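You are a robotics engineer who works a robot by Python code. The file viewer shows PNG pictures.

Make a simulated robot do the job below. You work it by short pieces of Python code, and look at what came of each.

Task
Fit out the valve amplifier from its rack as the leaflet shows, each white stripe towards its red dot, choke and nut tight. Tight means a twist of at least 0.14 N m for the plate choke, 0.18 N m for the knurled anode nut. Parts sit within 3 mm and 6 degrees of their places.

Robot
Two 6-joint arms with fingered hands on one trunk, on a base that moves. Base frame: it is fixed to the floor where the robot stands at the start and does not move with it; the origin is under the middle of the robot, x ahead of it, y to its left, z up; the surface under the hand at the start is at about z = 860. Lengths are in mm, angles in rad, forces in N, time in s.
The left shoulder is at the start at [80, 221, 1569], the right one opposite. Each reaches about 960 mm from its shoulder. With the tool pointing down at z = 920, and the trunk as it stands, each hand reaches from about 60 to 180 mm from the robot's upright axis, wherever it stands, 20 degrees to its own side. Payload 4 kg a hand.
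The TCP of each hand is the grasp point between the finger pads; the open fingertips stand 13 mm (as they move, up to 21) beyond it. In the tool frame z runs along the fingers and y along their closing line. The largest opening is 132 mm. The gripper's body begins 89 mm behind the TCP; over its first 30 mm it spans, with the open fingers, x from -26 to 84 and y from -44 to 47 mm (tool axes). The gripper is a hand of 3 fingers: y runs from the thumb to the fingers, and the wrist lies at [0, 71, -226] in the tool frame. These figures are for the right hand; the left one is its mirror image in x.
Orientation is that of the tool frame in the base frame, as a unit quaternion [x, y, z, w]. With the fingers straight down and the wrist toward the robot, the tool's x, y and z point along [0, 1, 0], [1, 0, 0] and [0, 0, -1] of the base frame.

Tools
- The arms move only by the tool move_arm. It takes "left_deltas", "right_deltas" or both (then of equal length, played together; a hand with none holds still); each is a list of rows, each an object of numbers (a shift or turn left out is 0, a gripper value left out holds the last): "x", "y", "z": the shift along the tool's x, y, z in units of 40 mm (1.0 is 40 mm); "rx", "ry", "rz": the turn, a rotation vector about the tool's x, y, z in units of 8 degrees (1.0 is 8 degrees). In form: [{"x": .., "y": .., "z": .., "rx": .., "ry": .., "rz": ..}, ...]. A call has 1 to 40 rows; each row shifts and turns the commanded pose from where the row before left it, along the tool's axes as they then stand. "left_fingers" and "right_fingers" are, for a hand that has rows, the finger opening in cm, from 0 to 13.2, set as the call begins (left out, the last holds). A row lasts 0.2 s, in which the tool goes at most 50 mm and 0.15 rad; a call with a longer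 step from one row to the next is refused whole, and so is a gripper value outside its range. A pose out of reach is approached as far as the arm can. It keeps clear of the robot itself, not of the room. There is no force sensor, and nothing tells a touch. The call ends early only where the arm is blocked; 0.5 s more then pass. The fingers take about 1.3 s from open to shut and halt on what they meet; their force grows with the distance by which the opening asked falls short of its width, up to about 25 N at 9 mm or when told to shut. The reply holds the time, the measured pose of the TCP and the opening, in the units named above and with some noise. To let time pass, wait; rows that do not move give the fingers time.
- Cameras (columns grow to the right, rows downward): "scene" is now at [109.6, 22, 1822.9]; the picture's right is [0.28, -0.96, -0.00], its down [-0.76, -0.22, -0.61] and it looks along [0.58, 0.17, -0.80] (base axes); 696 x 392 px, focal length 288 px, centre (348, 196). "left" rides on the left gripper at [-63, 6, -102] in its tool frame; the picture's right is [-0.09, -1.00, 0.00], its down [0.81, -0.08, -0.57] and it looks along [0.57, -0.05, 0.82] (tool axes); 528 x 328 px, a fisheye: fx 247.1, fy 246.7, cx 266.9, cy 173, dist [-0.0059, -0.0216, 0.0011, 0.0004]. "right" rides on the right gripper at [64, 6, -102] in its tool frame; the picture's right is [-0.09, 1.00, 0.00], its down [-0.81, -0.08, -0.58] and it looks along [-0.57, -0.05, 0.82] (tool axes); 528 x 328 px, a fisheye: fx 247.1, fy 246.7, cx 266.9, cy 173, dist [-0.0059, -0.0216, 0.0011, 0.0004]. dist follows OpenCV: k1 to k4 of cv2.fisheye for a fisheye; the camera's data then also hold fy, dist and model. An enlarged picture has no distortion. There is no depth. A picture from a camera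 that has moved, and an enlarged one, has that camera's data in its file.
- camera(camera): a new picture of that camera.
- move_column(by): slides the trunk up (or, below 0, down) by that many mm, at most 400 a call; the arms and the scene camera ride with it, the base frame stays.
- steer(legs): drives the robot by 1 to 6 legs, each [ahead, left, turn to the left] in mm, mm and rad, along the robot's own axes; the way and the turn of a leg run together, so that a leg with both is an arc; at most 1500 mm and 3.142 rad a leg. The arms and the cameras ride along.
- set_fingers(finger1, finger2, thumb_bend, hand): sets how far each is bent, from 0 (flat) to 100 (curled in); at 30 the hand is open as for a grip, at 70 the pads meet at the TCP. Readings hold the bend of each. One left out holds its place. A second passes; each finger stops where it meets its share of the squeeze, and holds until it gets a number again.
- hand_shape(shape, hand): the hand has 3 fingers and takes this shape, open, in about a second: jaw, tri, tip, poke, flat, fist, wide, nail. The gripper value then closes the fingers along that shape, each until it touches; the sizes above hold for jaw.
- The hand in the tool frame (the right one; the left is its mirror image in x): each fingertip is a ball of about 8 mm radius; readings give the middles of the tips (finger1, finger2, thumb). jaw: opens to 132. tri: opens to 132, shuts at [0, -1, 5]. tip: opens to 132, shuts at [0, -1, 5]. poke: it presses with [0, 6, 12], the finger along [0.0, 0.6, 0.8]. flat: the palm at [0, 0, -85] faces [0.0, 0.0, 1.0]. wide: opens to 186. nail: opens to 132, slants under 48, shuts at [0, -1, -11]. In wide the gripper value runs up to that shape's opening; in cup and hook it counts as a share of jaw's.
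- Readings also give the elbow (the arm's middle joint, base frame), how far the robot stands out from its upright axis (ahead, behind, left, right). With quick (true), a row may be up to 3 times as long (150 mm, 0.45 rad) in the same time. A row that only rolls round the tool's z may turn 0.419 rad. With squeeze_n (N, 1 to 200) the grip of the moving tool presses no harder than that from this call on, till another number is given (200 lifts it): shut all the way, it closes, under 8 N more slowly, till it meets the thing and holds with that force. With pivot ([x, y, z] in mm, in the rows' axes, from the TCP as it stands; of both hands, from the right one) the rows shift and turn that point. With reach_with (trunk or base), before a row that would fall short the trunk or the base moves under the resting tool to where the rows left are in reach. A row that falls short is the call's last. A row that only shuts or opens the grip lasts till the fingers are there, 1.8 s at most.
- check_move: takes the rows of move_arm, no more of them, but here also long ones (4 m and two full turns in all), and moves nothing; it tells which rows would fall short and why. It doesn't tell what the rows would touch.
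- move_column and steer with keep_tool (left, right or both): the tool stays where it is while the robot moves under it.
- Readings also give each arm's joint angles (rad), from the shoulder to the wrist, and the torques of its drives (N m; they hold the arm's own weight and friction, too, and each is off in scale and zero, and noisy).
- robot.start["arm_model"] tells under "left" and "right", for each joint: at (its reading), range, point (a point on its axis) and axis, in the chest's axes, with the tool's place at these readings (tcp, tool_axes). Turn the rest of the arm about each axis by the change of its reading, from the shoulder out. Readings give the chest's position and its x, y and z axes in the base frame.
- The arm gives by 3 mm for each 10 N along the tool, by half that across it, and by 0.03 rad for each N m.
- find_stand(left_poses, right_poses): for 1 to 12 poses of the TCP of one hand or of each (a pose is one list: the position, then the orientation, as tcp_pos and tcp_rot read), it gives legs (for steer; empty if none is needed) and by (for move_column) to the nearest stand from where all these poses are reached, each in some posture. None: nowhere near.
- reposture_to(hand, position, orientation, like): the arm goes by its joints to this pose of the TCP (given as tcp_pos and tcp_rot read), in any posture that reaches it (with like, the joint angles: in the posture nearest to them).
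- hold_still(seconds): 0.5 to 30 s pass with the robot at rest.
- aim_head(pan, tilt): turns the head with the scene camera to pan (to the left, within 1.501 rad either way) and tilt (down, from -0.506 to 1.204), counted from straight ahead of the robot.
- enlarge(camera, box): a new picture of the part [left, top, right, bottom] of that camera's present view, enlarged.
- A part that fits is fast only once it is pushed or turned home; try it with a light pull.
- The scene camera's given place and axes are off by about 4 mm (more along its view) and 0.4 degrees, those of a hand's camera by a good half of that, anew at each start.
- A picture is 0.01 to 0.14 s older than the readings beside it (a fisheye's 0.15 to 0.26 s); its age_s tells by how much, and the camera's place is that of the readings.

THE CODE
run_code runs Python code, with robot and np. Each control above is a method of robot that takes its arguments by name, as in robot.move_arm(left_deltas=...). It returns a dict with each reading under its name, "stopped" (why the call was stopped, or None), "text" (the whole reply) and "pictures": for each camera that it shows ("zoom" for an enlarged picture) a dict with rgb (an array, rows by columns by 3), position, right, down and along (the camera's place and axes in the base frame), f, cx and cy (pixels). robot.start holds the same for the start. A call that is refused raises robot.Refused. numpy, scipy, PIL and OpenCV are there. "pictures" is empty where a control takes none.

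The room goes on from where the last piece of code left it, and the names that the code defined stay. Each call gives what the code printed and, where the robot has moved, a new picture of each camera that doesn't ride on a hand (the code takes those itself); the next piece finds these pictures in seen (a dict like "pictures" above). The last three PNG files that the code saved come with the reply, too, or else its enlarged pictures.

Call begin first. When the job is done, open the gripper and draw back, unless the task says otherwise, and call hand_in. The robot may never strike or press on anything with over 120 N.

Request:
begin()

```text
The code runs in /workdir/runs/start0.
time_s: 0.0
left_tcp_pos: [728.7, 220.3, 1102.3]
left_tcp_rot: [0.685, 0.685, 0.174, 0.175]
left_grip_width: 132.0
left_shape: jaw
left_bend: [30.0, 30.0, 30.0]
left_fingertips: [[-12.0, 73.9, 4.6], [12.4, 74.7, 5.0], [-0.5, -74.3, 4.1]]
left_joint angles: [0.0, 0.646, 0.0, 1.166, 0.0, -2.007, 0.0]
left_joint torques: [-0.1, 21.33, -0.09, 6.62, 0.08, -0.02, -0.07]
left_elbow: [338.2, 220.3, 1293.6]
right_tcp_pos: [678.7, -78.5, 1099.3]
right_tcp_rot: [0.707, 0.707, -0.001, 0.0]
right_grip_width: 132.2
right_shape: jaw
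right_bend: [30.0, 30.0, 30.0]
right_fingertips: [[11.8, 73.7, 5.5], [-12.4, 73.4, 4.7], [0.1, -74.7, 3.6]]
right_joint angles: [-0.209, 1.141, 0.0, 0.185, 0.147, -2.007, 0.225]
right_joint torques: [0.12, 29.11, 0.93, 6.92, 0.1, -0.33, 0.18]
right_elbow: [429.5, -147.0, 1448.7]
trunk travel left (down, up): [-821.0, 19.0]
robot x, y, heading: [0.3, -1.1, 0.005]
stands out: [810.0, 290.0, 293.0, 305.0]
chest position: [5.9, 0.6, 1568.3]
chest axes: [[1.0, 0.0, -0.004], [0.0, 1.0, -0.0004], [0.004, 0.0004, 1.0]]
head pan, tilt: [0.284, 0.916]
at 0 s; pictures: scene
```

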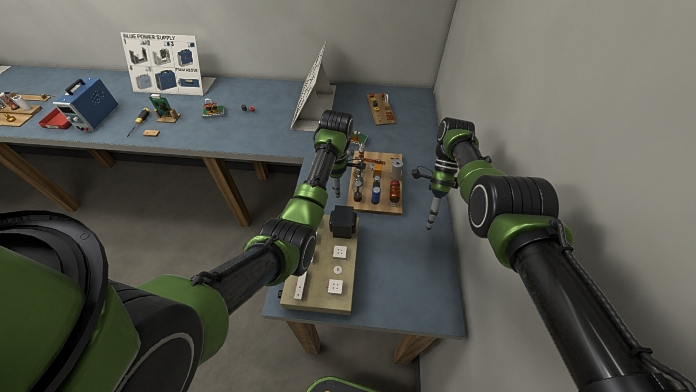

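```python
from PIL import Image
import numpy as np, cv2
def save(p,name,scale=1):
    im=Image.fromarray(np.asarray(p['rgb']).astype(np.uint8))
    if scale!=1: im=im.resize((int(im.width*scale),int(im.height*scale)),Image.LANCZOS)
    im.save(name)
print(robot.start.keys())
print(robot.start['arm_model'])
r=robot.enlarge(camera='scene',box=[260,130,440,330]); print(r['text']); save(r['pictures']['zoom'],'a.png')
print({k:v for k,v in r['pictures']['zoom'].items() if k!='rgb'}, r['pictures']['zoom']['rgb'].shape)
r=robot.camera(camera='left'); save(r['pictures']['left'],'b.png',2)
print({k:v for k,v in r['pictures']['left'].items() if k!='rgb'})
r=robot.camera(camera='right'); save(r['pictures']['right'],'c.png',2)
```

```text
dict_keys(['stopped', 'text', 'time_s', 'left_tcp_pos', 'left_tcp_rot', 'left_grip_width', 'left_shape', 'left_bend', 'left_fingertips', 'left_joint angles', 'left_joint torques', 'left_elbow', 'right_tcp_pos', 'right_tcp_rot', 'right_grip_width', 'right_shape', 'right_bend', 'right_fingertips', 'right_joint angles', 'right_joint torques', 'right_elbow', 'trunk travel left (down, up)', 'robot x, y, heading', 'stands out', 'chest position', 'chest axes', 'head pan, tilt', 'pictures', 'arm_model'])
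{'left': {'at': [0.0, 0.64612, 0.0, 1.16518, -0.00035, -2.00643, -0.00052], 'range': [[-1.8675, 1.8675], [-1.15192, 2.16421], [0.0, 0.0], [0.03491, 2.56563], [-2.86234, 2.86234], [-2.00713, 2.00713], [-3.00197, 3.00197]], 'point': [[73.3, 220.1, 104.1], [73.7, 220.1, 0.5], [141.8, 220.2, -89.0], [330.9, 220.3, -275.0], [446.3, 220.3, -285.3], [671.9, 220.2, -229.0], [658.6, 220.3, -297.8]], 'axis': [[-0.004, -0.0004, 1.0], [0.0, -1.0, -0.0004], [0.0, 0.0, 0.0], [0.0, -1.0, -0.0004], [-0.9703, 0.0002, -0.2421], [0.0, -1.0, -0.0008], [0.19, -0.0008, 0.9818]], 'slides': [False, False, False, False, False, False, False], 'tcp': [719.7, 220.4, -460.6], 'tool_axes': [[0.0004, 1.0, 0.0007], [0.8742, -0.0007, 0.4855], [0.4855, 0.0004, -0.8742]]}, 'right': {'at': [-0.20926, 1.14162, 0.0, 0.18448, 0.14748, -2.00713, 0.22445], 'range': [[-1.8675, 1.8675], [-1.15192, 2.16421], [0.0, 0.0], [0.03491, 2.56563], [-2.86234, 2.86234], [-2.00713, 2.00713], [-3.00197, 3.00197]], 'point': [[73.3, -221.6, 104.0], [73.7, -221.5, 0.3], [174.0, -200.2, -46.1], [423.2, -147.3, -119.8], [518.3, -127.1, -182.7], [739.3, -80.2, -238.1], [694.6, -80.2, -292.0]], 'axis': [[0.004, 0.0004, -1.0], [0.2078, -0.9782, 0.0004], [0.0, 0.0, 0.0], [0.2078, -0.9782, 0.0004], [0.95, 0.2017, -0.2384], [0.1713, -0.9749, -0.1422], [-0.6381, 0.0002, -0.77]], 'slides': [False, False, False, False, False, False, False], 'tcp': [670.0, -80.2, -464.2], 'tool_axes': [[0.0, 1.0, 0.0003], [1.0, 0.0, 0.0061], [0.0061, 0.0003, -1.0]]}}
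1.96 times; it has an f, cx and cy of its own
{'position': array([ 109.6,   22. , 1822.9]), 'right': array([ 2.807e-01, -9.598e-01, -7.000e-04]), 'down': array([-0.7642, -0.2231, -0.6051]), 'along': array([ 0.5806,  0.1704, -0.7961]), 'f': 564.3, 'cx': 344.1, 'cy': 129.4, 'age_s': 0.034} (392, 696, 3)
{'position': array([ 685.3,  157.8, 1195.2]), 'right': array([-0.8743, -0.0927, -0.4765]), 'down': array([-0.3415,  0.8151,  0.468 ]), 'along': array([ 0.3449,  0.5719, -0.7443]), 'f': 247.1, 'cx': 266.9, 'cy': 173.0, 'fy': 246.7, 'dist': array([-0.0059, -0.0216,  0.0011,  0.0004]), 'model': 'fisheye', 'age_s': 0.25}
at 0 s; pictures: a.png, b.png, c.png
```

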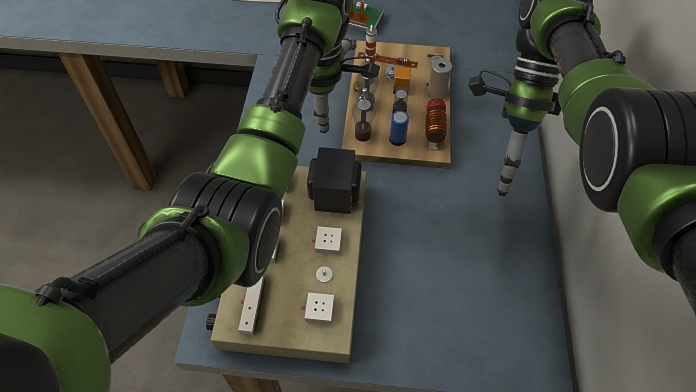

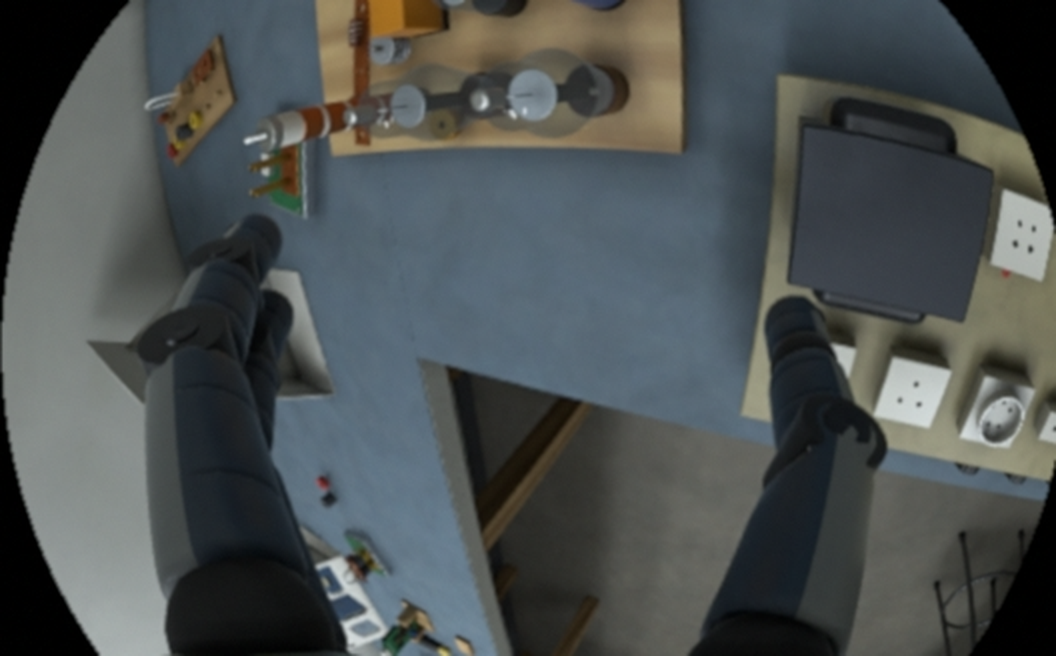

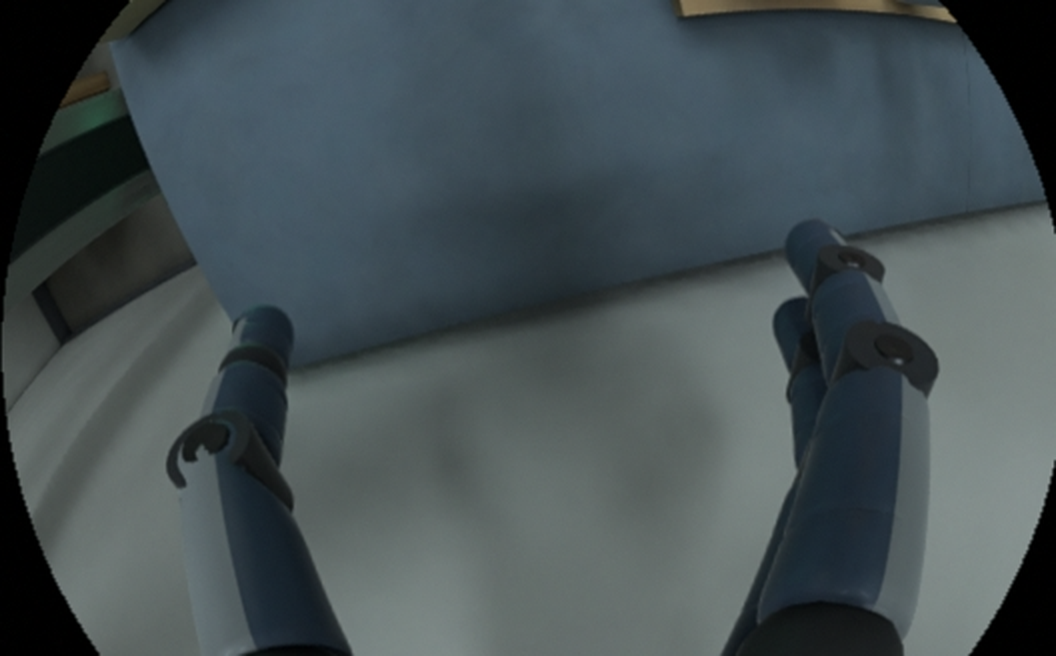

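```python
from scipy.spatial.transform import Rotation as Rot
def ray(p,u,v):
    if p.get('model')=='fisheye':
        K=np.array([[p['f'],0,p['cx']],[0,p['fy'],p['cy']],[0,0,1.]])
        q=cv2.fisheye.undistortPoints(np.array([[[u,v]]],float),K,np.array(p['dist'],float).reshape(4,1))[0,0]
        x,y=q
    else:
        x=(u-p['cx'])/p['f']; y=(v-p['cy'])/p.get('fy',p['f'])
    d=np.array(p['right'])*x+np.array(p['down'])*y+np.array(p['along'])
    return np.array(p['position'],float), d/np.linalg.norm(d)
def onz(p,u,v,z):
    o,d=ray(p,u,v); return o+d*(z-o[2])/d[2]
def proj(p,P):
    q=np.array(P,float)-np.array(p['position'])
    x,y,z=q@np.array(p['right']),q@np.array(p['down']),q@np.array(p['along'])
    if p.get('model')=='fisheye':
        r=np.hypot(x,y); th=np.arctan2(r,z); k=p['dist']
        td=th*(1+k[0]*th**2+k[1]*th**4+k[2]*th**6+k[3]*th**8)
        return np.array([p['cx']+p['f']*td*x/r,p['cy']+p['fy']*td*y/r])
    return np.array([p['cx']+p['f']*x/z,p['cy']+p.get('fy',p['f'])*y/z])
def tri(rays):
    A=np.zeros((3,3));b=np.zeros(3)
    for o,d in rays:
        M=np.eye(3)-np.outer(d,d);A+=M;b+=M@o
    P=np.linalg.solve(A,b)
    return P,[float(np.linalg.norm((np.eye(3)-np.outer(d,d))@(P-o))) for o,d in rays]
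np.set_printoptions(precision=1,suppress=True)
p=robot.start['pictures']['scene']
for n,(u,v) in dict(nearleft=(262,315),nearright=(466,338),farright=(434,88),inner=(303,160),leaf0=(291,128),leaf1=(333,131),leaf2=(335,85),rack1=(347,209),rack2=(404,214),rack3=(403,154),ch1=(281,307),ch2=(351,315),ch3=(357,217)).items():
    print(n,onz(p,u,v,860))
r=robot.enlarge(camera='scene',box=[270,30,410,150]); save(r['pictures']['zoom'],'a.png',1.5)
r=robot.enlarge(camera='scene',box=[330,140,430,220]); save(r['pictures']['zoom'],'b.png',1.5)
r=robot.enlarge(camera='scene',box=[100,20,240,130]); save(r['pictures']['zoom'],'c.png',1.5)
```

```text
nearleft [276.1 357.9 860. ]
nearright [ 389.9 -270.9  860. ]
farright [1718.3  -33.2  860. ]
inner [954.8 487.6 860. ]
leaf0 [1149.9  631.1  860. ]
leaf1 [1187.9  417.4  860. ]
leaf2 [1585.4  534.9  860. ]
rack1 [747.1 213.4 860. ]
rack2 [787.8 -12.9 860. ]
rack3 [1123.8   48.6  860. ]
ch1 [316.  309.9 860. ]
ch2 [355.9  84.8 860. ]
ch3 [721.1 164.2 860. ]
at 0 s; pictures: a.png, b.png, c.png
```

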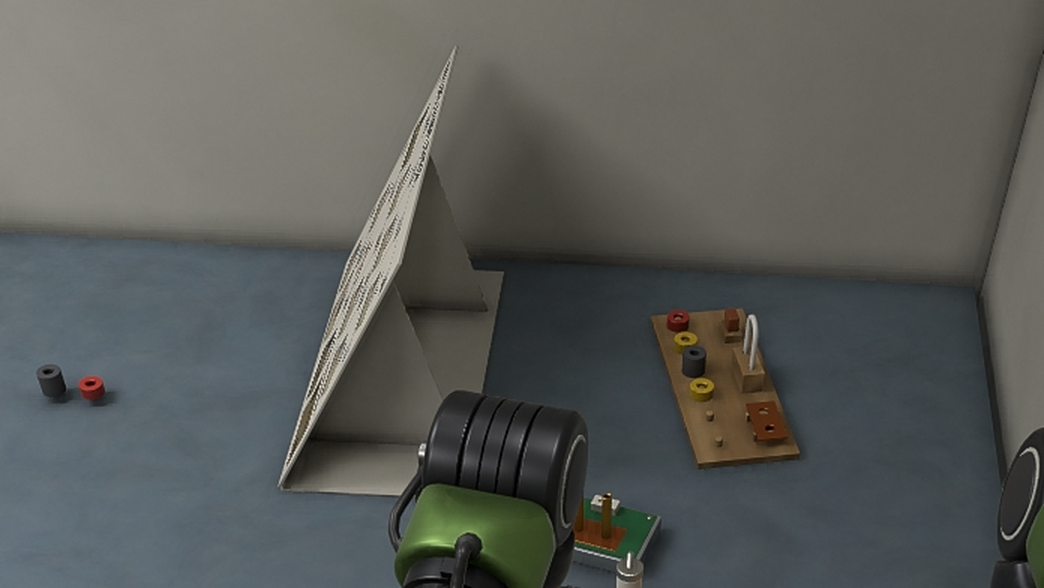

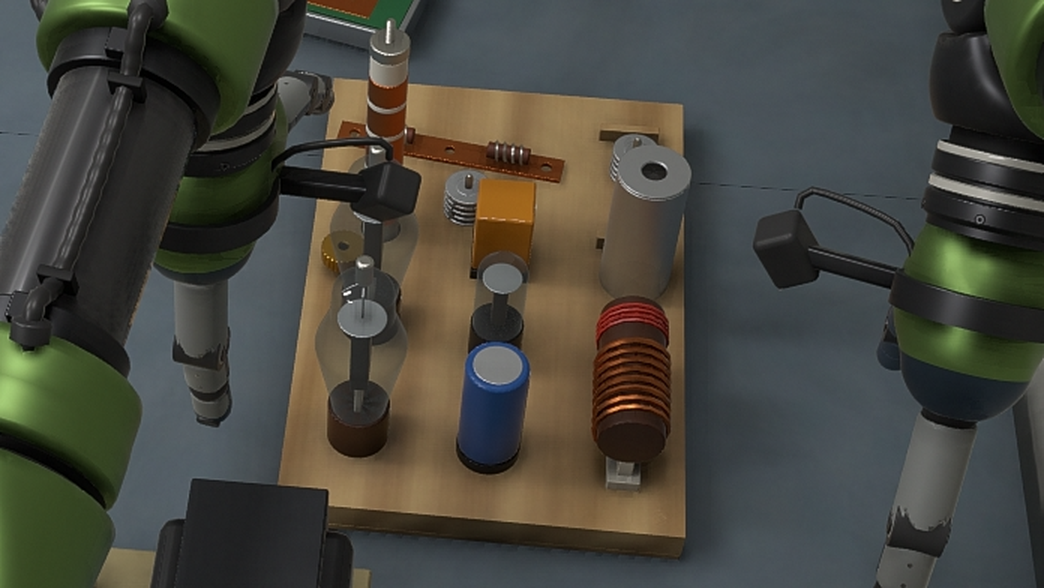

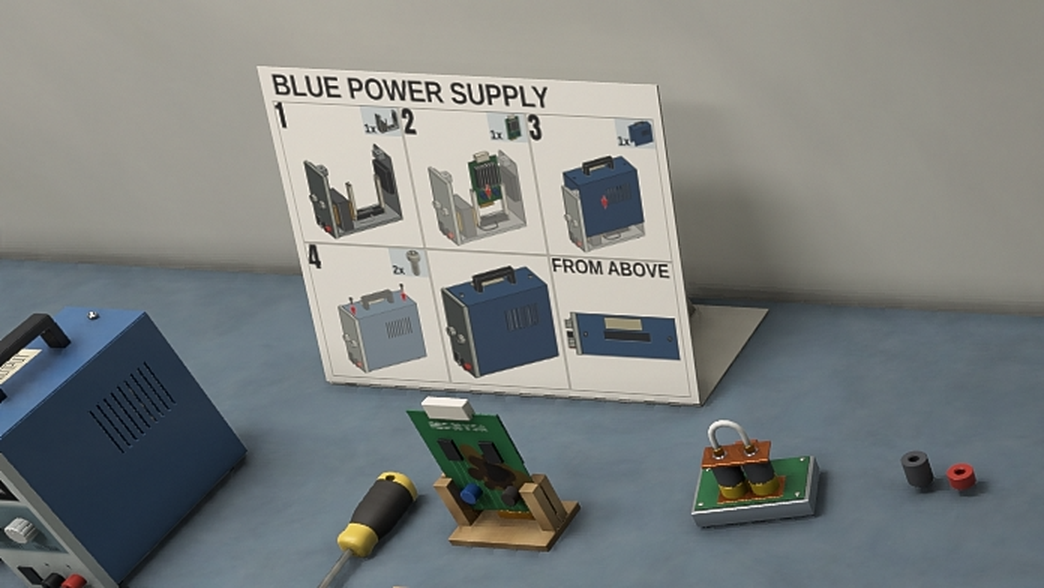

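```python
r=robot.aim_head(pan=1.0,tilt=0.8); p1=r['pictures']['scene']; save(p1,'a.png',1.5)
r=robot.aim_head(pan=1.5,tilt=0.9); p2=r['pictures']['scene']; save(p2,'b.png',1.5)
r=robot.aim_head(pan=1.4,tilt=0.35); p3=r['pictures']['scene']; save(p3,'c.png',1.5)
print(r['text'])
```

```text
Traceback (most recent call last):
  File "code3", line 2, in <module>
    r=robot.aim_head(pan=1.0,tilt=0.8); p1=r['pictures']['scene']; save(p1,'a.png',1.5)
                                           ~~~~~~~~~~~~~^^^^^^^^^
KeyError: 'scene'
at 1 s; pictures: scene
```

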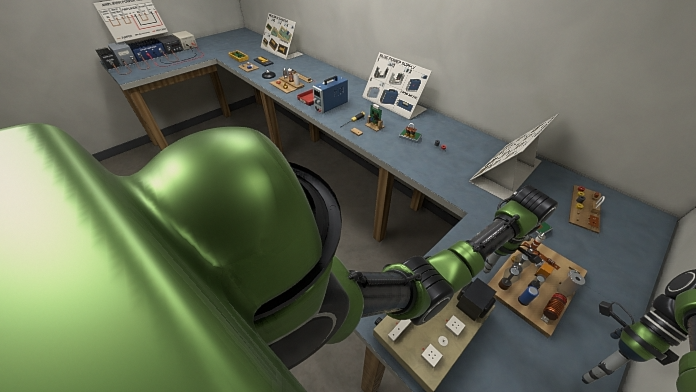

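```python
def cam(c='scene'):
    return robot.camera(camera=c)['pictures'][c]
def zoom(c,box):
    return robot.enlarge(camera=c,box=[int(b) for b in box])['pictures']['zoom']
p1=cam()
robot.aim_head(pan=1.5,tilt=0.6); p2=cam(); save(p2,'a.png',1.5)
robot.aim_head(pan=-0.8,tilt=0.8); p3=cam(); save(p3,'b.png',1.5)
robot.aim_head(pan=0.5,tilt=1.2); p4=cam(); save(p4,'c.png',1.5)
for n,(u,v) in dict(inner=(465,215),inner2=(218,62),end=(122,88),far=(243,29)).items():
    print(n,onz(p1,u,v,860))
```

```text
inner [956.5 485.4 860. ]
inner2 [ 510.9 2813.1  860. ]
end [-221.6 2708.5  860. ]
far [ 983.6 3575.4  860. ]
at 7 s; pictures: scene, a.png, b.png, c.png
```

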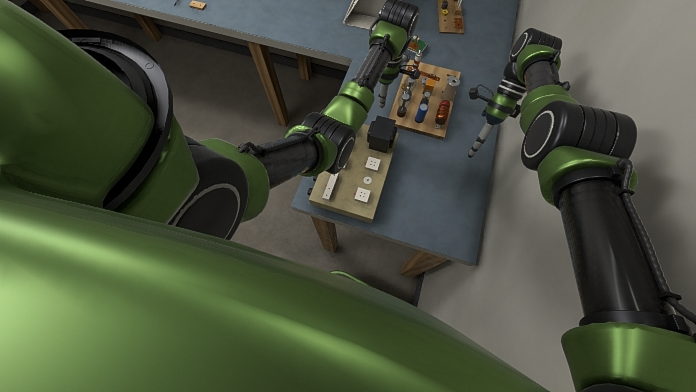

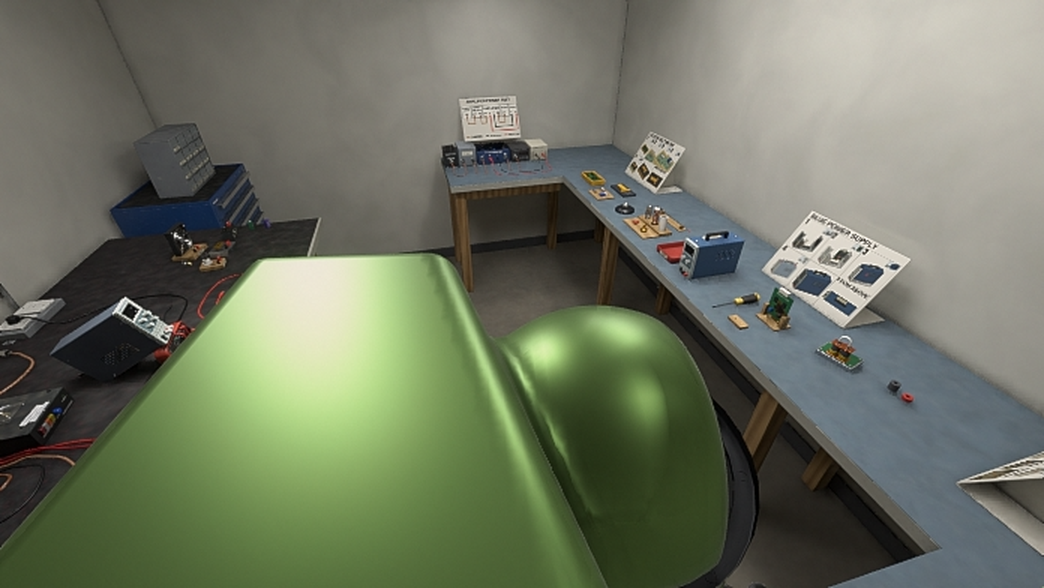

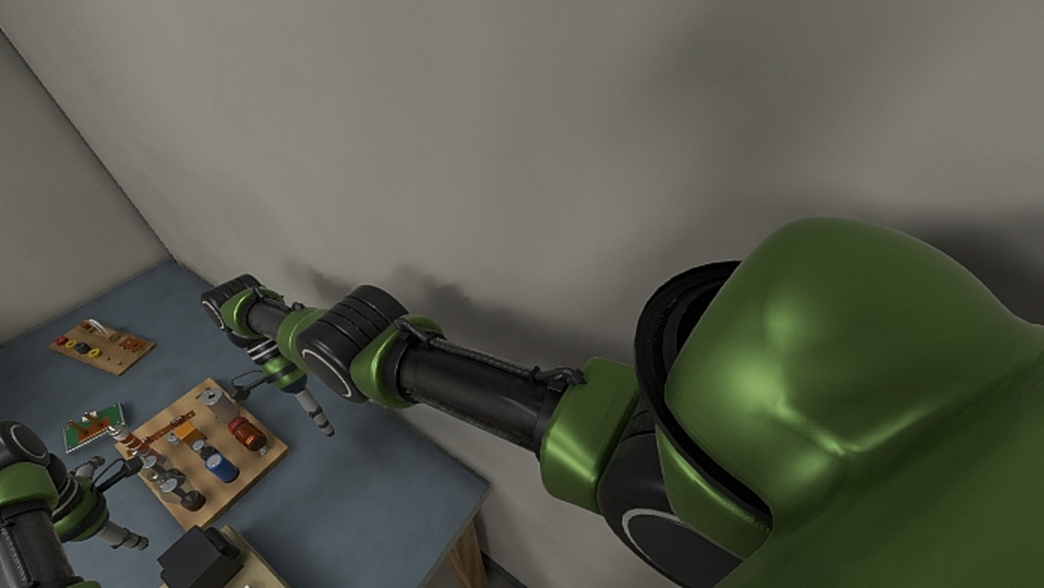

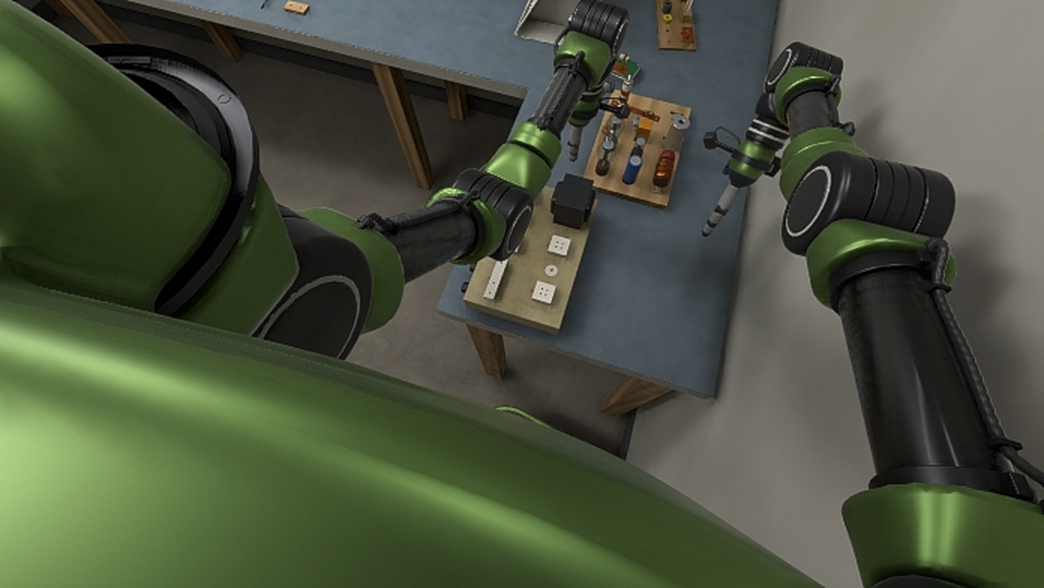

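```python
TH=0.182
def uv(P): return np.array([P[0]*np.cos(TH)+P[1]*np.sin(TH),-P[0]*np.sin(TH)+P[1]*np.cos(TH)]+list(P[2:]))
def xy(P): return np.array([P[0]*np.cos(TH)-P[1]*np.sin(TH),P[0]*np.sin(TH)+P[1]*np.cos(TH)]+list(P[2:]))
for z in (750,860,900):
  print(z,[uv(onz(p2,u/1.5,v/1.5,z)) for u,v in [(320,218),(310,255),(110,240)]])
pl=cam('left')
for z in (0,450,700):
  print(z,[uv(onz(pl,u/2,v/2,z)) for u,v in [(963,533),(1022,533),(938,583),(990,600)]])
save(zoom('left',[400,200,528,328]),'a.png')
save(zoom('right',[0,0,160,220]),'b.png')
AM=robot.start['arm_model']
def fk(hand,q):
    m=AM[hand]; R=np.eye(3); t=np.zeros(3); pts=[]
    for i in range(7):
        a=np.array(m['axis'][i],float); pt=np.array(m['point'][i],float)
        pts.append(R@pt+t)
        if np.linalg.norm(a)<0.5: continue
        Ri=Rot.from_rotvec(a/np.linalg.norm(a)*(q[i]-m['at'][i])).as_matrix()
        t=t+R@(pt-Ri@pt); R=R@Ri
    return R@np.array(m['tcp'])+t, R@np.array(m['tool_axes']).T, pts
print(fk('left',[0,0,0,0,0,0,0]))
print(fk('right',[0,0,0,0,0,0,0]))
```

```text
750 [array([-526.7, 2735.7,  750. ]), array([-520.4, 2260.9,  750. ]), array([-1620.7,  2728.5,   750. ])]
860 [array([-468.1, 2470.1,  860. ]), array([-462.4, 2042.7,  860. ]), array([-1452.6,  2463.6,   860. ])]
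900 [array([-446.7, 2373.5,  900. ]), array([-441.3, 1963.4,  900. ]), array([-1391.5,  2367.3,   900. ])]
0 [array([-206. , 1211.2,    0. ]), array([-496.2, 1171.9,    0. ]), array([-261. , 1497.4,    0. ]), array([-618.8, 1573.8,    0. ])]
450 [array([136. , 766.9, 450. ]), array([-45. , 742.4, 450. ]), array([101.7, 945.3, 450. ]), array([-121.4,  992.9,  450. ])]
700 [array([325.9, 520. , 700. ]), array([205.7, 503.7, 700. ]), array([303.1, 638.6, 700. ]), array([154.9, 670.3, 700. ])]
(array([ 168.4,  220.5, -934.4]), array([[-0. ,  0.8,  0.6],
       [ 1. , -0. ,  0. ],
       [ 0. ,  0.6, -0.8]]), [array([ 73.3, 220.1, 104.1]), array([ 73.7, 220.1,   0.5]), array([  74.2,  220.2, -112. ]), array([ 113.2,  220.3, -374.3]), array([  75.7,  220.4, -483.9]), array([  76.6,  220.4, -716.5]), array([  76.9,  220.5, -786.5])])
(array([ 168.5, -221.1, -934.7]), array([[-0. ,  0.8,  0.6],
       [ 1. , -0. ,  0. ],
       [ 0. ,  0.6, -0.8]]), [array([  73.3, -221.6,  104. ]), array([  73.7, -221.5,    0.3]), array([  74.2, -221.4, -112.2]), array([ 113.2, -221.3, -374.6]), array([  75.7, -221.3, -484.1]), array([  76.7, -221.2, -716.7]), array([  77. , -221.1, -786.8])])
at 7 s; pictures: a.png, b.png
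```

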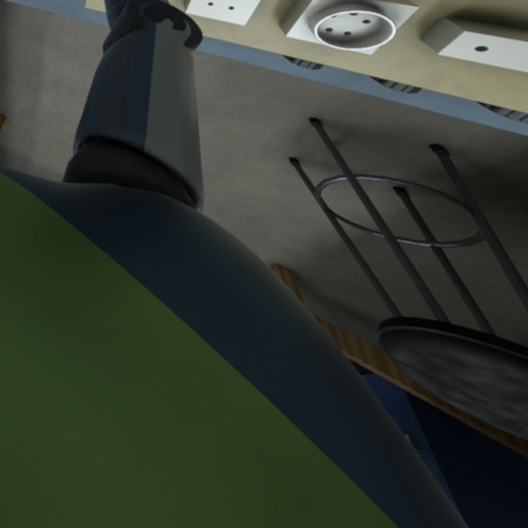

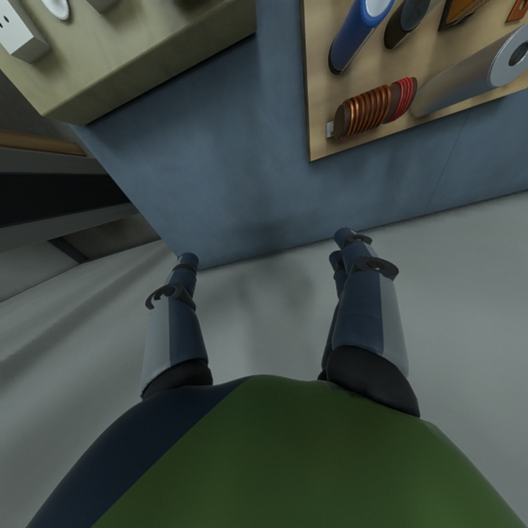

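```python
from scipy.optimize import least_squares
S={'last':robot.start}
def upd(r):
    if 'left_tcp_pos' in r: S['last']=r
    if r.get('stopped'): print('STOPPED:',r['stopped'])
    return r
def pose(h):
    r=S['last']; return np.array(r[h+'_tcp_pos'],float),Rot.from_quat(r[h+'_tcp_rot']).as_matrix()
def chest():
    r=S['last']; return np.array(r['chest position'],float),np.array(r['chest axes'],float).T
def rows_between(p0,R0,p1,R1,smm=40,srad=0.12,n=None):
    rv=Rot.from_matrix(R0.T@R1).as_rotvec()
    if n is None: n=int(max(1,np.ceil(np.linalg.norm(p1-p0)/smm),np.ceil(np.linalg.norm(rv)/srad)))
    rows=[];R=R0.copy()
    for i in range(n):
        d=R.T@((p1-p0)/n)/40; w=np.degrees(rv/n)/8
        rows.append(dict(x=float(d[0]),y=float(d[1]),z=float(d[2]),rx=float(w[0]),ry=float(w[1]),rz=float(w[2])))
        R=R@Rot.from_rotvec(rv/n).as_matrix()
    return rows
IDX=[0,1,3,4,5,6]
def ik(h,P,R,q0,cp=None,cR=None):
    if cp is None: cp,cR=chest()
    Pc=cR.T@(np.array(P)-cp); Rc=cR.T@R
    rg=np.array(AM[h]['range'])[IDX]
    def f(x):
        q=np.zeros(7);q[IDX]=x
        p,Rm,_=fk(h,q)
        return np.r_[p-Pc,200*Rot.from_matrix(Rc.T@Rm).as_rotvec()]
    x0=np.clip(np.array(q0)[IDX],rg[:,0]+1e-3,rg[:,1]-1e-3)
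    s=least_squares(f,x0,bounds=(rg[:,0],rg[:,1]),max_nfev=40)
    q=np.zeros(7);q[IDX]=s.x
    return q,float(np.linalg.norm(s.fun))
def Rdown(yaw):
    # tool y points along heading yaw (base frame), z down
    y=np.array([np.cos(yaw),np.sin(yaw),0]);z=np.array([0,0,-1.]);return np.c_[np.cross(y,z),y,z]
print(Rdown(0))
for i in range(3):
    r=upd(robot.hold_still(seconds=0.5)); print(r['left_tcp_pos'],r['left_tcp_rot'],r['right_tcp_pos'],r['right_tcp_rot'],r['robot x, y, heading'])
print(robot.check_move(left_deltas=[dict(z=-2)],right_deltas=[dict(z=-2)])['text'])
```

```text
[[-0.  1.  0.]
 [ 1.  0.  0.]
 [ 0.  0. -1.]]
[728.2, 220.2, 1102.2] [0.685, 0.685, 0.174, 0.174] [678.7, -78.7, 1099.2] [0.707, 0.707, -0.001, 0.001] [0.3, -1.1, 0.005]
[728.2, 220.2, 1102.2] [0.685, 0.685, 0.174, 0.174] [678.7, -78.7, 1099.2] [0.707, 0.707, -0.001, 0.001] [0.3, -1.1, 0.005]
[728.2, 220.2, 1102.2] [0.685, 0.685, 0.174, 0.174] [678.7, -78.7, 1099.2] [0.707, 0.707, -0.001, 0.001] [0.3, -1.1, 0.005]
left hand would fall short: row 1 (row 1: joint 5 at its end (1 is at the shoulder); short by 76.0 mm and 0.0 rad; no clear posture reaches the last pose from here; it does with the tool turned by [0.332, -0.367, 0.175] rad about the base axes; with reach_with the robot looks for a place from which the rows are in reach)
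right hand would fall short: row 1 (row 1: joint 3 at its end (1 is at the shoulder); short by 61.0 mm and 0.0 rad; no clear posture reaches the last pose from here; with reach_with the robot looks for a place from which the rows are in reach)
left fingertips at the last pose, as now bent (base frame): [[756.0, 209.0, 1204.0], [756.0, 233.0, 1204.0], [625.0, 221.0, 1134.0]]
right fingertips at the last pose, as now bent (base frame): [[748.0, -69.0, 1176.0], [748.0, -93.0, 1176.0], [599.0, -81.0, 1177.0]]
at 9 s; pictures: scene
```

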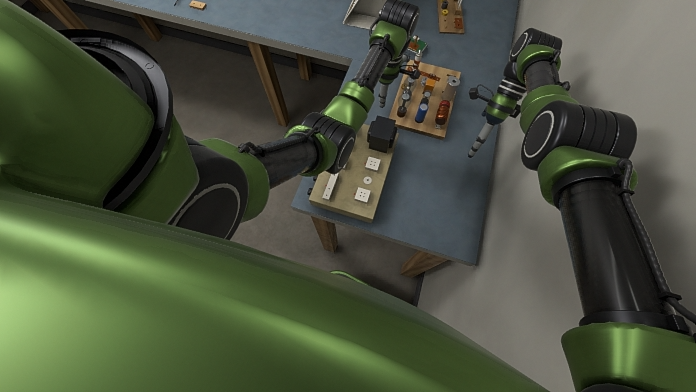

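```python
import time
def ik_all(h,P,R,cp=None,cR=None):
    """closed form: spherical wrist assumed, refined numerically"""
    if cp is None: cp,cR=chest()
    Pc=cR.T@(np.array(P)-cp); Rc=cR.T@R
    p0,R0,pts=fk(h,np.zeros(7))
    wl=R0.T@(pts[5]-p0); W=Pc+Rc@wl
    sh=pts[1]; el=pts[3]; w0=pts[5]
    a=np.array([el[0]-sh[0],el[2]-sh[2]]); b=np.array([w0[0]-el[0],w0[2]-el[2]])
    La,Lb=np.linalg.norm(a),np.linalg.norm(b)
    angA=np.arctan2(a[0],-a[1]); angB=np.arctan2(b[0],-b[1])
    d=W-sh; out=[]; rg=np.array(AM[h]['range']); sg=1 if h=='left' else -1
    for back in (0,1):
        psi=np.arctan2(d[1],d[0])+np.pi*back; psi=(psi+np.pi)%(2*np.pi)-np.pi
        r=np.hypot(d[0],d[1])*(1-2*back); D=np.hypot(r,d[2])
        c=(D*D-La*La-Lb*Lb)/(2*La*Lb)
        if abs(c)>1: continue
        for s in (1,-1):
            e=s*np.arccos(c); q4=e-(angB-angA)
            q2=np.arctan2(r,-d[2])-np.arctan2(Lb*np.sin(e),La+Lb*np.cos(e))-angA
            q=np.array([psi*sg,q2,0,q4,0,0,0])
            if np.any(q<rg[:,0]-1e-6) or np.any(q>rg[:,1]+1e-6): continue
            _,R3,_=fk(h,q)
            Rarm=R3@R0.T
            M=Rarm.T@Rc@R0.T   # Rz(s5 q5) Ry(-q6) Rz(s7 q7)
            al,be,ga=Rot.from_matrix(M).as_euler('ZYZ')
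            for (A,B,C) in ((al,be,ga),(al+np.pi,-be,ga+np.pi)):
                w=lambda t:(t+np.pi)%(2*np.pi)-np.pi
                qq=q.copy(); qq[4]=w(A)*sg; qq[5]=-B; qq[6]=w(C)*sg
                m=np.min(np.r_[(qq-rg[:,0])[IDX],(rg[:,1]-qq)[IDX]])
                if m>=0: out.append((qq,m))
    return out
P,R=pose('right'); 
np.set_printoptions(precision=2)
for h in ('left','right'):
  for q in ([0.3,0.5,0,1.0,0.7,-0.9,1.1],[-0.3,0.2,0,1.4,-1.7,0.9,-2.1]):
    p,Rm,_=fk(h,q); print(h,ik_all(h,p,Rm,np.zeros(3),np.eye(3)))
import warnings; warnings.filterwarnings('ignore')
t=time.time()
for z in (-250,-400,-500,-600,-700):
  for x in (300,400,500,600,700):
    s=''
    for yaw in range(-180,180,10):
        o=ik_all('right',[x,-150,z],Rdown(np.radians(yaw)),np.zeros(3),np.eye(3))
        o=[a for a in o if a[1]>0.03]
        s+= '.' if not o else ('B' if len(o)>1 else ('n' if o[0][0][5]<0 else 'p'))
    print(z,x,s)
print(time.time()-t)
```

```text
left [(array([ 0.3 ,  0.5 ,  0.  ,  1.  ,  0.71, -0.9 ,  1.09]), np.float64(0.9648608041688835)), (array([ 0.3 ,  0.5 ,  0.  ,  1.  , -2.44,  0.9 , -2.05]), np.float64(0.4270750108754373))]
left [(array([-0.3 ,  0.2 ,  0.  ,  1.4 ,  1.45, -0.9 ,  1.03]), np.float64(1.104831612349809)), (array([-0.3 ,  0.2 ,  0.  ,  1.4 , -1.69,  0.9 , -2.11]), np.float64(0.8935344761004105))]
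right [(array([ 0.3 ,  0.5 ,  0.  ,  1.  ,  0.71, -0.9 ,  1.09]), np.float64(0.9649220517506111)), (array([ 0.3 ,  0.5 ,  0.  ,  1.  , -2.44,  0.9 , -2.05]), np.float64(0.42688416215934))]
right [(array([-0.3 ,  0.2 ,  0.  ,  1.4 ,  1.45, -0.9 ,  1.03]), np.float64(1.104280085261663)), (array([-0.3 ,  0.2 ,  0.  ,  1.4 , -1.69,  0.9 , -2.11]), np.float64(0.8940712841975742))]
-250 300 ....................................
-250 400 ....................................
-250 500 ....................................
-250 600 ...nBB..........................BBBn
-250 700 ..nnBBBBB....................BBBBBBn
-400 300 ....................................
-400 400 n..nBBBB.......................BBBBn
-400 500 ...nBBBBB.....................BBBBBn
-400 600 ..nnBBBBBB...................BBBBBBn
-400 700 ..nnBBBBBBBB...............BBBBBBBBn
-500 300 nn.nBBBBBBB...................BBBBBB
-500 400 n..nBBBBBB...................BBBBBBB
-500 500 n.nnBBBBBBB.................BBBBBBBn
-500 600 ..nnBBBBBBBB...............BBBBBBBBn
-500 700 ..nBBBBBBBBBB............BBBBBBBBBBn
-600 300 Bn.nBBBBBBBBB...............BBBBBBBB
-600 400 n.nnBBBBBBBBB..............BBBBBBBBB
-600 500 n.nBBBBBBBBBB.............BBBBBBBBBn
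-600 600 n.nBBBBBBBBBBBBB.......BBBBBBBBBBBBn
-600 700 n.nBBBBBB.....................BBBBBn
-700 300 Bn.BBBBBBBBBBBBB........BBBBBBBBBBBB
-700 400 n.nBBBBBBBBBBBBB.......BBBBBBBBBBBBB
-700 500 n.nBBBBBBBBBBBBBnnnnnnnBBBBBBBBBBBBB
-700 600 n.nBBBBBBBB.................BBBBBBBB
-700 700 ....................................
1.1794192790985107
at 9 s; pictures: none, as the robot has not moved
```

```python
def qnow(h): return np.array(S['last'][h+'_joint angles'],float)
def fkw(h,q):
    cp,cR=chest(); p,R,pts=fk(h,q); return cp+cR@p,cR@R
def jrows(h,q1,n):
    q0=qnow(h); rows=[]; pa,Ra=fkw(h,q0); zs=[]
    for i in range(1,n+1):
        pb,Rb=fkw(h,q0+(np.array(q1)-q0)*i/n); rows+=rows_between(pa,Ra,pb,Rb,n=1); pa,Ra=pb,Rb; zs.append(pb)
    return rows,np.array(zs)
def brief(r=None):
    r=r or S['last']
    for h in('left','right'):
        p,R=pose(h); print(h,p,'y',R[:,1],'z',R[:,2],'w',r[h+'_grip_width'],'q',qnow(h))
    print('base',r['robot x, y, heading'],'chest',r['chest position'],'out',r['stands out'],'t',r['time_s'])
qt=[0.0,-0.2,0,2.1,0,-1.5,0]
rl,zl=jrows('left',qt,20); rr,zr=jrows('right',qt,20)
print(zl[::3],zr[::3])
print(robot.check_move(left_deltas=rl,right_deltas=rr)['text'])
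```

```text
[[ 718.37  220.78 1097.36]
 [ 699.74  220.78 1078.98]
 [ 677.15  220.78 1067.45]
 [ 651.11  220.77 1063.1 ]
 [ 622.18  220.77 1066.14]
 [ 590.97  220.77 1076.68]
 [ 558.09  220.77 1094.72]] [[ 681.98  -85.49 1083.31]
 [ 696.3  -104.97 1039.16]
 [ 695.7  -127.29 1010.49]
 [ 680.81 -150.88  999.36]
 [ 652.81 -174.28 1007.22]
 [ 613.43 -196.12 1034.84]
 [ 564.75 -215.27 1082.27]]
every row is in reach
left fingertips at the last pose, as now bent (base frame): [[589.0, 209.0, 1164.0], [589.0, 233.0, 1164.0], [519.0, 221.0, 1032.0]]
right fingertips at the last pose, as now bent (base frame): [[585.0, -210.0, 1166.0], [585.0, -234.0, 1166.0], [516.0, -222.0, 1034.0]]
at 9 s; pictures: scene
```

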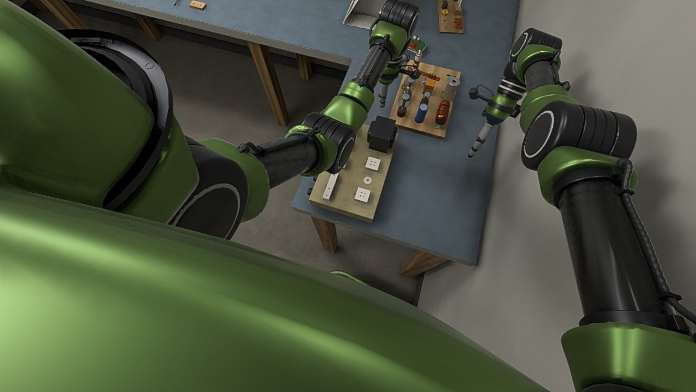

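```python
def jpath(h,qs,ns):
    q0=qnow(h); rows=[]; pa,Ra=fkw(h,q0); zs=[]
    for q1,n in zip(qs,ns):
        q1=np.array(q1,float)
        for i in range(1,n+1):
            pb,Rb=fkw(h,q0+(q1-q0)*i/n); rows+=rows_between(pa,Ra,pb,Rb,n=1); pa,Ra=pb,Rb; zs.append(pb)
        q0=q1
    return rows,np.array(zs)
qt=[0.0,-0.2,0,2.4,0,-1.7,0]
rl,zl=jpath('left',[[0,0.6,0,1.4,0,-1.85,0],qt],[8,16]); rr,zr=jpath('right',[[-0.2,1.0,0,0.8,0.1,-1.85,0.2],qt],[8,16])
print(np.c_[zl[::2],zr[::2]])
c=robot.check_move(left_deltas=rl,right_deltas=rr)['text']; print(c)
if min(zl[:,2].min(),zr[:,2].min())>1085 and 'every row' in c:
    upd(robot.move_arm(left_deltas=rl,right_deltas=rr)); brief()
    upd(robot.aim_head(pan=0.3,tilt=0.95))
```

```text
[[ 730.83  220.78 1113.72  696.02  -77.06 1109.36]
 [ 744.32  220.78 1132.48  737.56  -72.15 1131.42]
 [ 756.46  220.78 1152.79  774.55  -68.43 1160.37]
 [ 767.12  220.78 1174.55  805.99  -66.04 1195.65]
 [ 760.18  220.78 1180.97  814.38  -76.34 1202.17]
 [ 734.82  220.78 1173.51  797.72  -98.79 1179.73]
 [ 707.02  220.78 1169.55  772.58 -121.38 1163.58]
 [ 677.1   220.78 1169.26  739.76 -143.41 1154.54]
 [ 645.4   220.77 1172.78  700.21 -164.25 1153.28]
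 [ 612.26  220.77 1180.18  655.01 -183.35 1160.33]
 [ 578.05  220.77 1191.53  605.39 -200.28 1176.01]
 [ 543.12  220.77 1206.85  552.62 -214.7  1200.47]]
every row is in reach
left fingertips at the last pose, as now bent (base frame): [[561.0, 209.0, 1282.0], [561.0, 233.0, 1282.0], [505.0, 221.0, 1144.0]]
right fingertips at the last pose, as now bent (base frame): [[558.0, -209.0, 1283.0], [558.0, -233.0, 1283.0], [502.0, -221.0, 1145.0]]
left [ 527.9  221.1 1213.6] y [0.37 0.   0.93] z [ 0.93 -0.   -0.37] w 132.0 q [ 0.   -0.19  0.    2.4   0.   -1.71 -0.  ]
right [ 526.5 -220.8 1216.2] y [ 0.37 -0.    0.93] z [ 0.93 -0.   -0.37] w 132.2 q [-0.   -0.2   0.    2.41 -0.   -1.71  0.  ]
base [0.3, -1.1, 0.005] chest [0.8, -0.1, 1568.9] out [571.0, 290.0, 293.0, 293.0] t 14.8
at 16 s; pictures: scene
```

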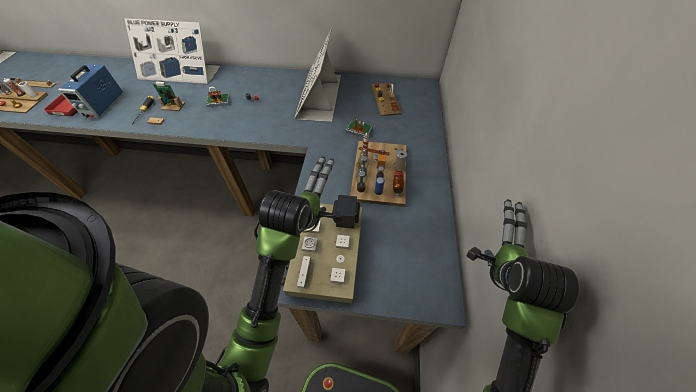

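```python
r=upd(robot.steer(legs=[[0,20,0.177]])); brief()
r=upd(robot.steer(legs=[[-15,400,0]])); brief()
upd(robot.aim_head(pan=0.0,tilt=1.0))
```

```text
left [ 477.9  334.1 1213.9] y [0.36 0.07 0.93] z [ 0.91  0.17 -0.37] w 132.0 q [ 0.   -0.19  0.    2.4   0.01 -1.71 -0.  ]
right [ 556.9 -101.3 1217.5] y [0.36 0.07 0.93] z [ 0.91  0.17 -0.37] w 132.2 q [-0.   -0.2   0.    2.41 -0.   -1.71  0.  ]
base [-3.4, 20.2, 0.176] chest [-0.2, 21.4, 1567.8] out [570.0, 290.0, 294.0, 291.0] t 17.7
left [ 393.5  725.1 1212.9] y [0.36 0.07 0.93] z [ 0.91  0.16 -0.37] w 132.0 q [ 0.   -0.19  0.    2.4   0.01 -1.71 -0.  ]
right [ 467.8  291.2 1217.2] y [0.36 0.07 0.93] z [ 0.92  0.16 -0.37] w 132.2 q [-0.   -0.2   0.    2.41 -0.   -1.71  0.  ]
base [-89.9, 412.1, 0.175] chest [-86.3, 415.0, 1568.0] out [570.0, 290.0, 294.0, 291.0] t 20.9
at 22 s; pictures: scene
```

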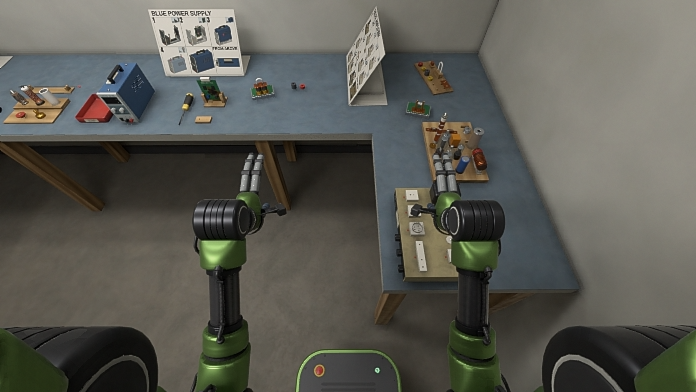

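```python
r=upd(robot.steer(legs=[[0,320,0],[300,100,0],[250,350,0]])); brief()
upd(robot.aim_head(pan=-0.65,tilt=0.65))
```

```text
left [ 792.2 1583.5 1213.2] y [0.37 0.07 0.93] z [ 0.91  0.16 -0.37] w 132.0 q [ 0.   -0.19  0.    2.4   0.01 -1.71 -0.  ]
right [ 869.6 1149.9 1215.9] y [0.36 0.07 0.93] z [ 0.92  0.16 -0.37] w 132.2 q [-0.   -0.2   0.    2.41 -0.   -1.71  0.  ]
base [311.5, 1272.4, 0.186] chest [314.8, 1271.6, 1567.9] out [572.0, 290.0, 294.0, 291.0] t 28.9
at 30 s; pictures: scene
```

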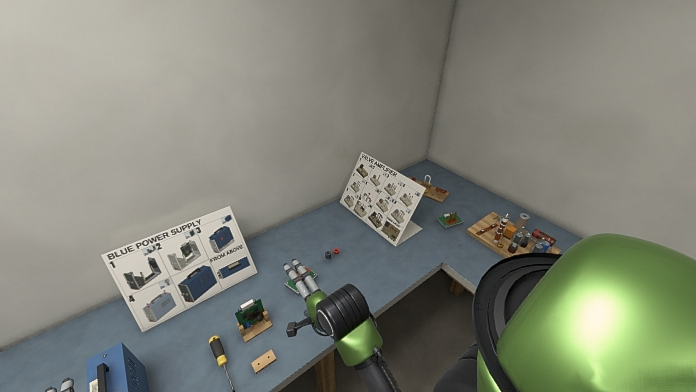

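```python
p=zoom('scene',[330,145,435,250]); save(p,'a.png',2)
p=cam()
print([uv(onz(p,u,v,860)) for u,v in [(340,202),(396,246),(422,231),(443,263)]])
```

```text
[array([1650.85,  424.73,  860.  ]), array([1232.35,  410.11,  860.  ]), array([1226.24,  239.5 ,  860.  ]), array([1038.82,  318.21,  860.  ])]
at 30 s; pictures: a.png
```

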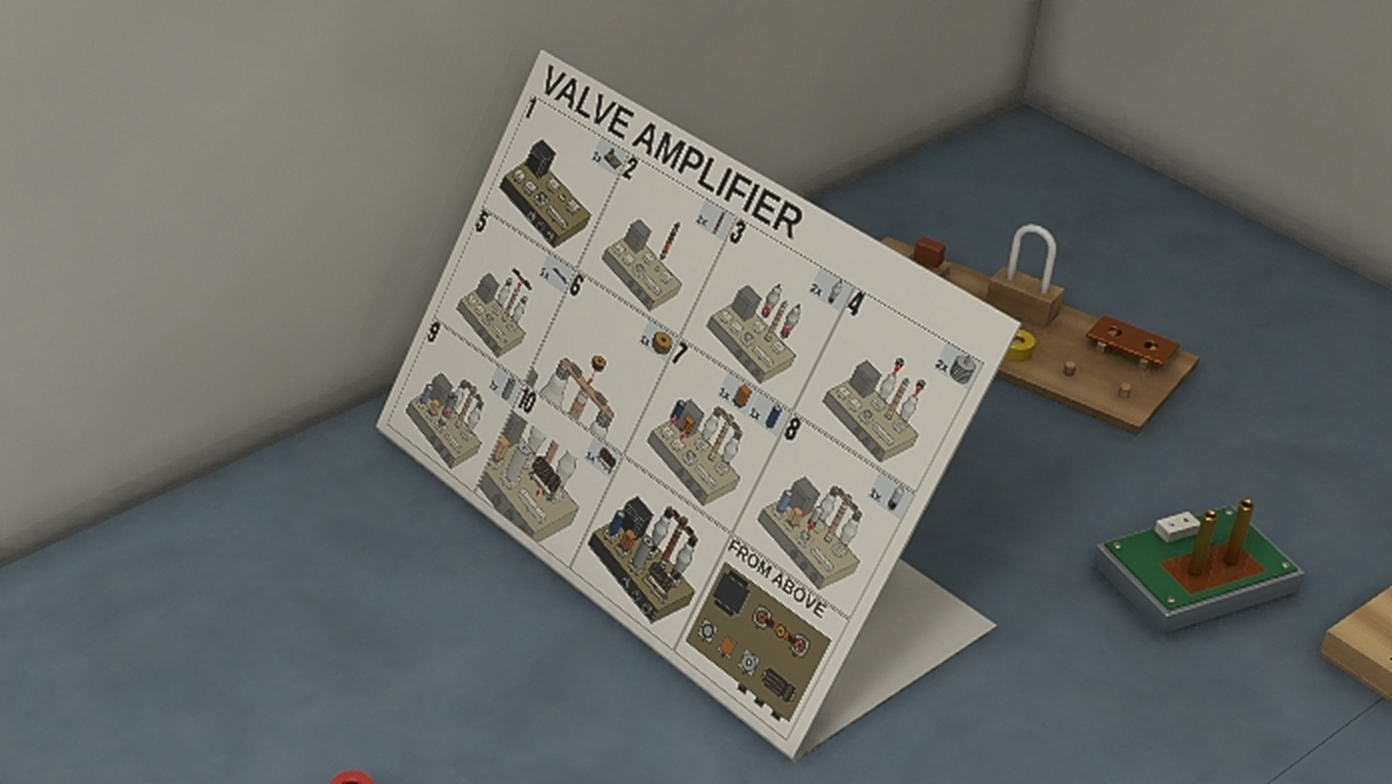

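```python
def base():
    return np.array(S['last']['robot x, y, heading'],float)
def drive_to(u,v,hd_room,arc=False):
    b=base(); T=xy([u,v]); d=T-b[:2]; c,s=np.cos(b[2]),np.sin(b[2])
    dh=(hd_room+TH-b[2]+np.pi)%(2*np.pi)-np.pi
    legs=[]
    if np.linalg.norm(d)>2: legs.append([float(d[0]*c+d[1]*s),float(-d[0]*s+d[1]*c),0])
    if abs(dh)>0.01: legs.append([0,0,float(dh)])
    return upd(robot.steer(legs=legs))
drive_to(600,1130,-0.75); brief()
upd(robot.aim_head(pan=0.0,tilt=0.65))
```

```text
left [ 948.  1113.5 1214. ] y [ 0.31 -0.2   0.93] z [ 0.78 -0.51 -0.37] w 132.0 q [ 0.   -0.19  0.    2.4   0.01 -1.71 -0.  ]
right [ 706.   745.  1217.9] y [ 0.31 -0.2   0.93] z [ 0.78 -0.51 -0.37] w 132.2 q [-0.   -0.2   0.    2.41 -0.   -1.71  0.  ]
base [388.9, 1214.5, -0.579] chest [386.5, 1215.8, 1567.2] out [570.0, 290.0, 293.0, 293.0] t 33.7
at 35 s; pictures: scene
```

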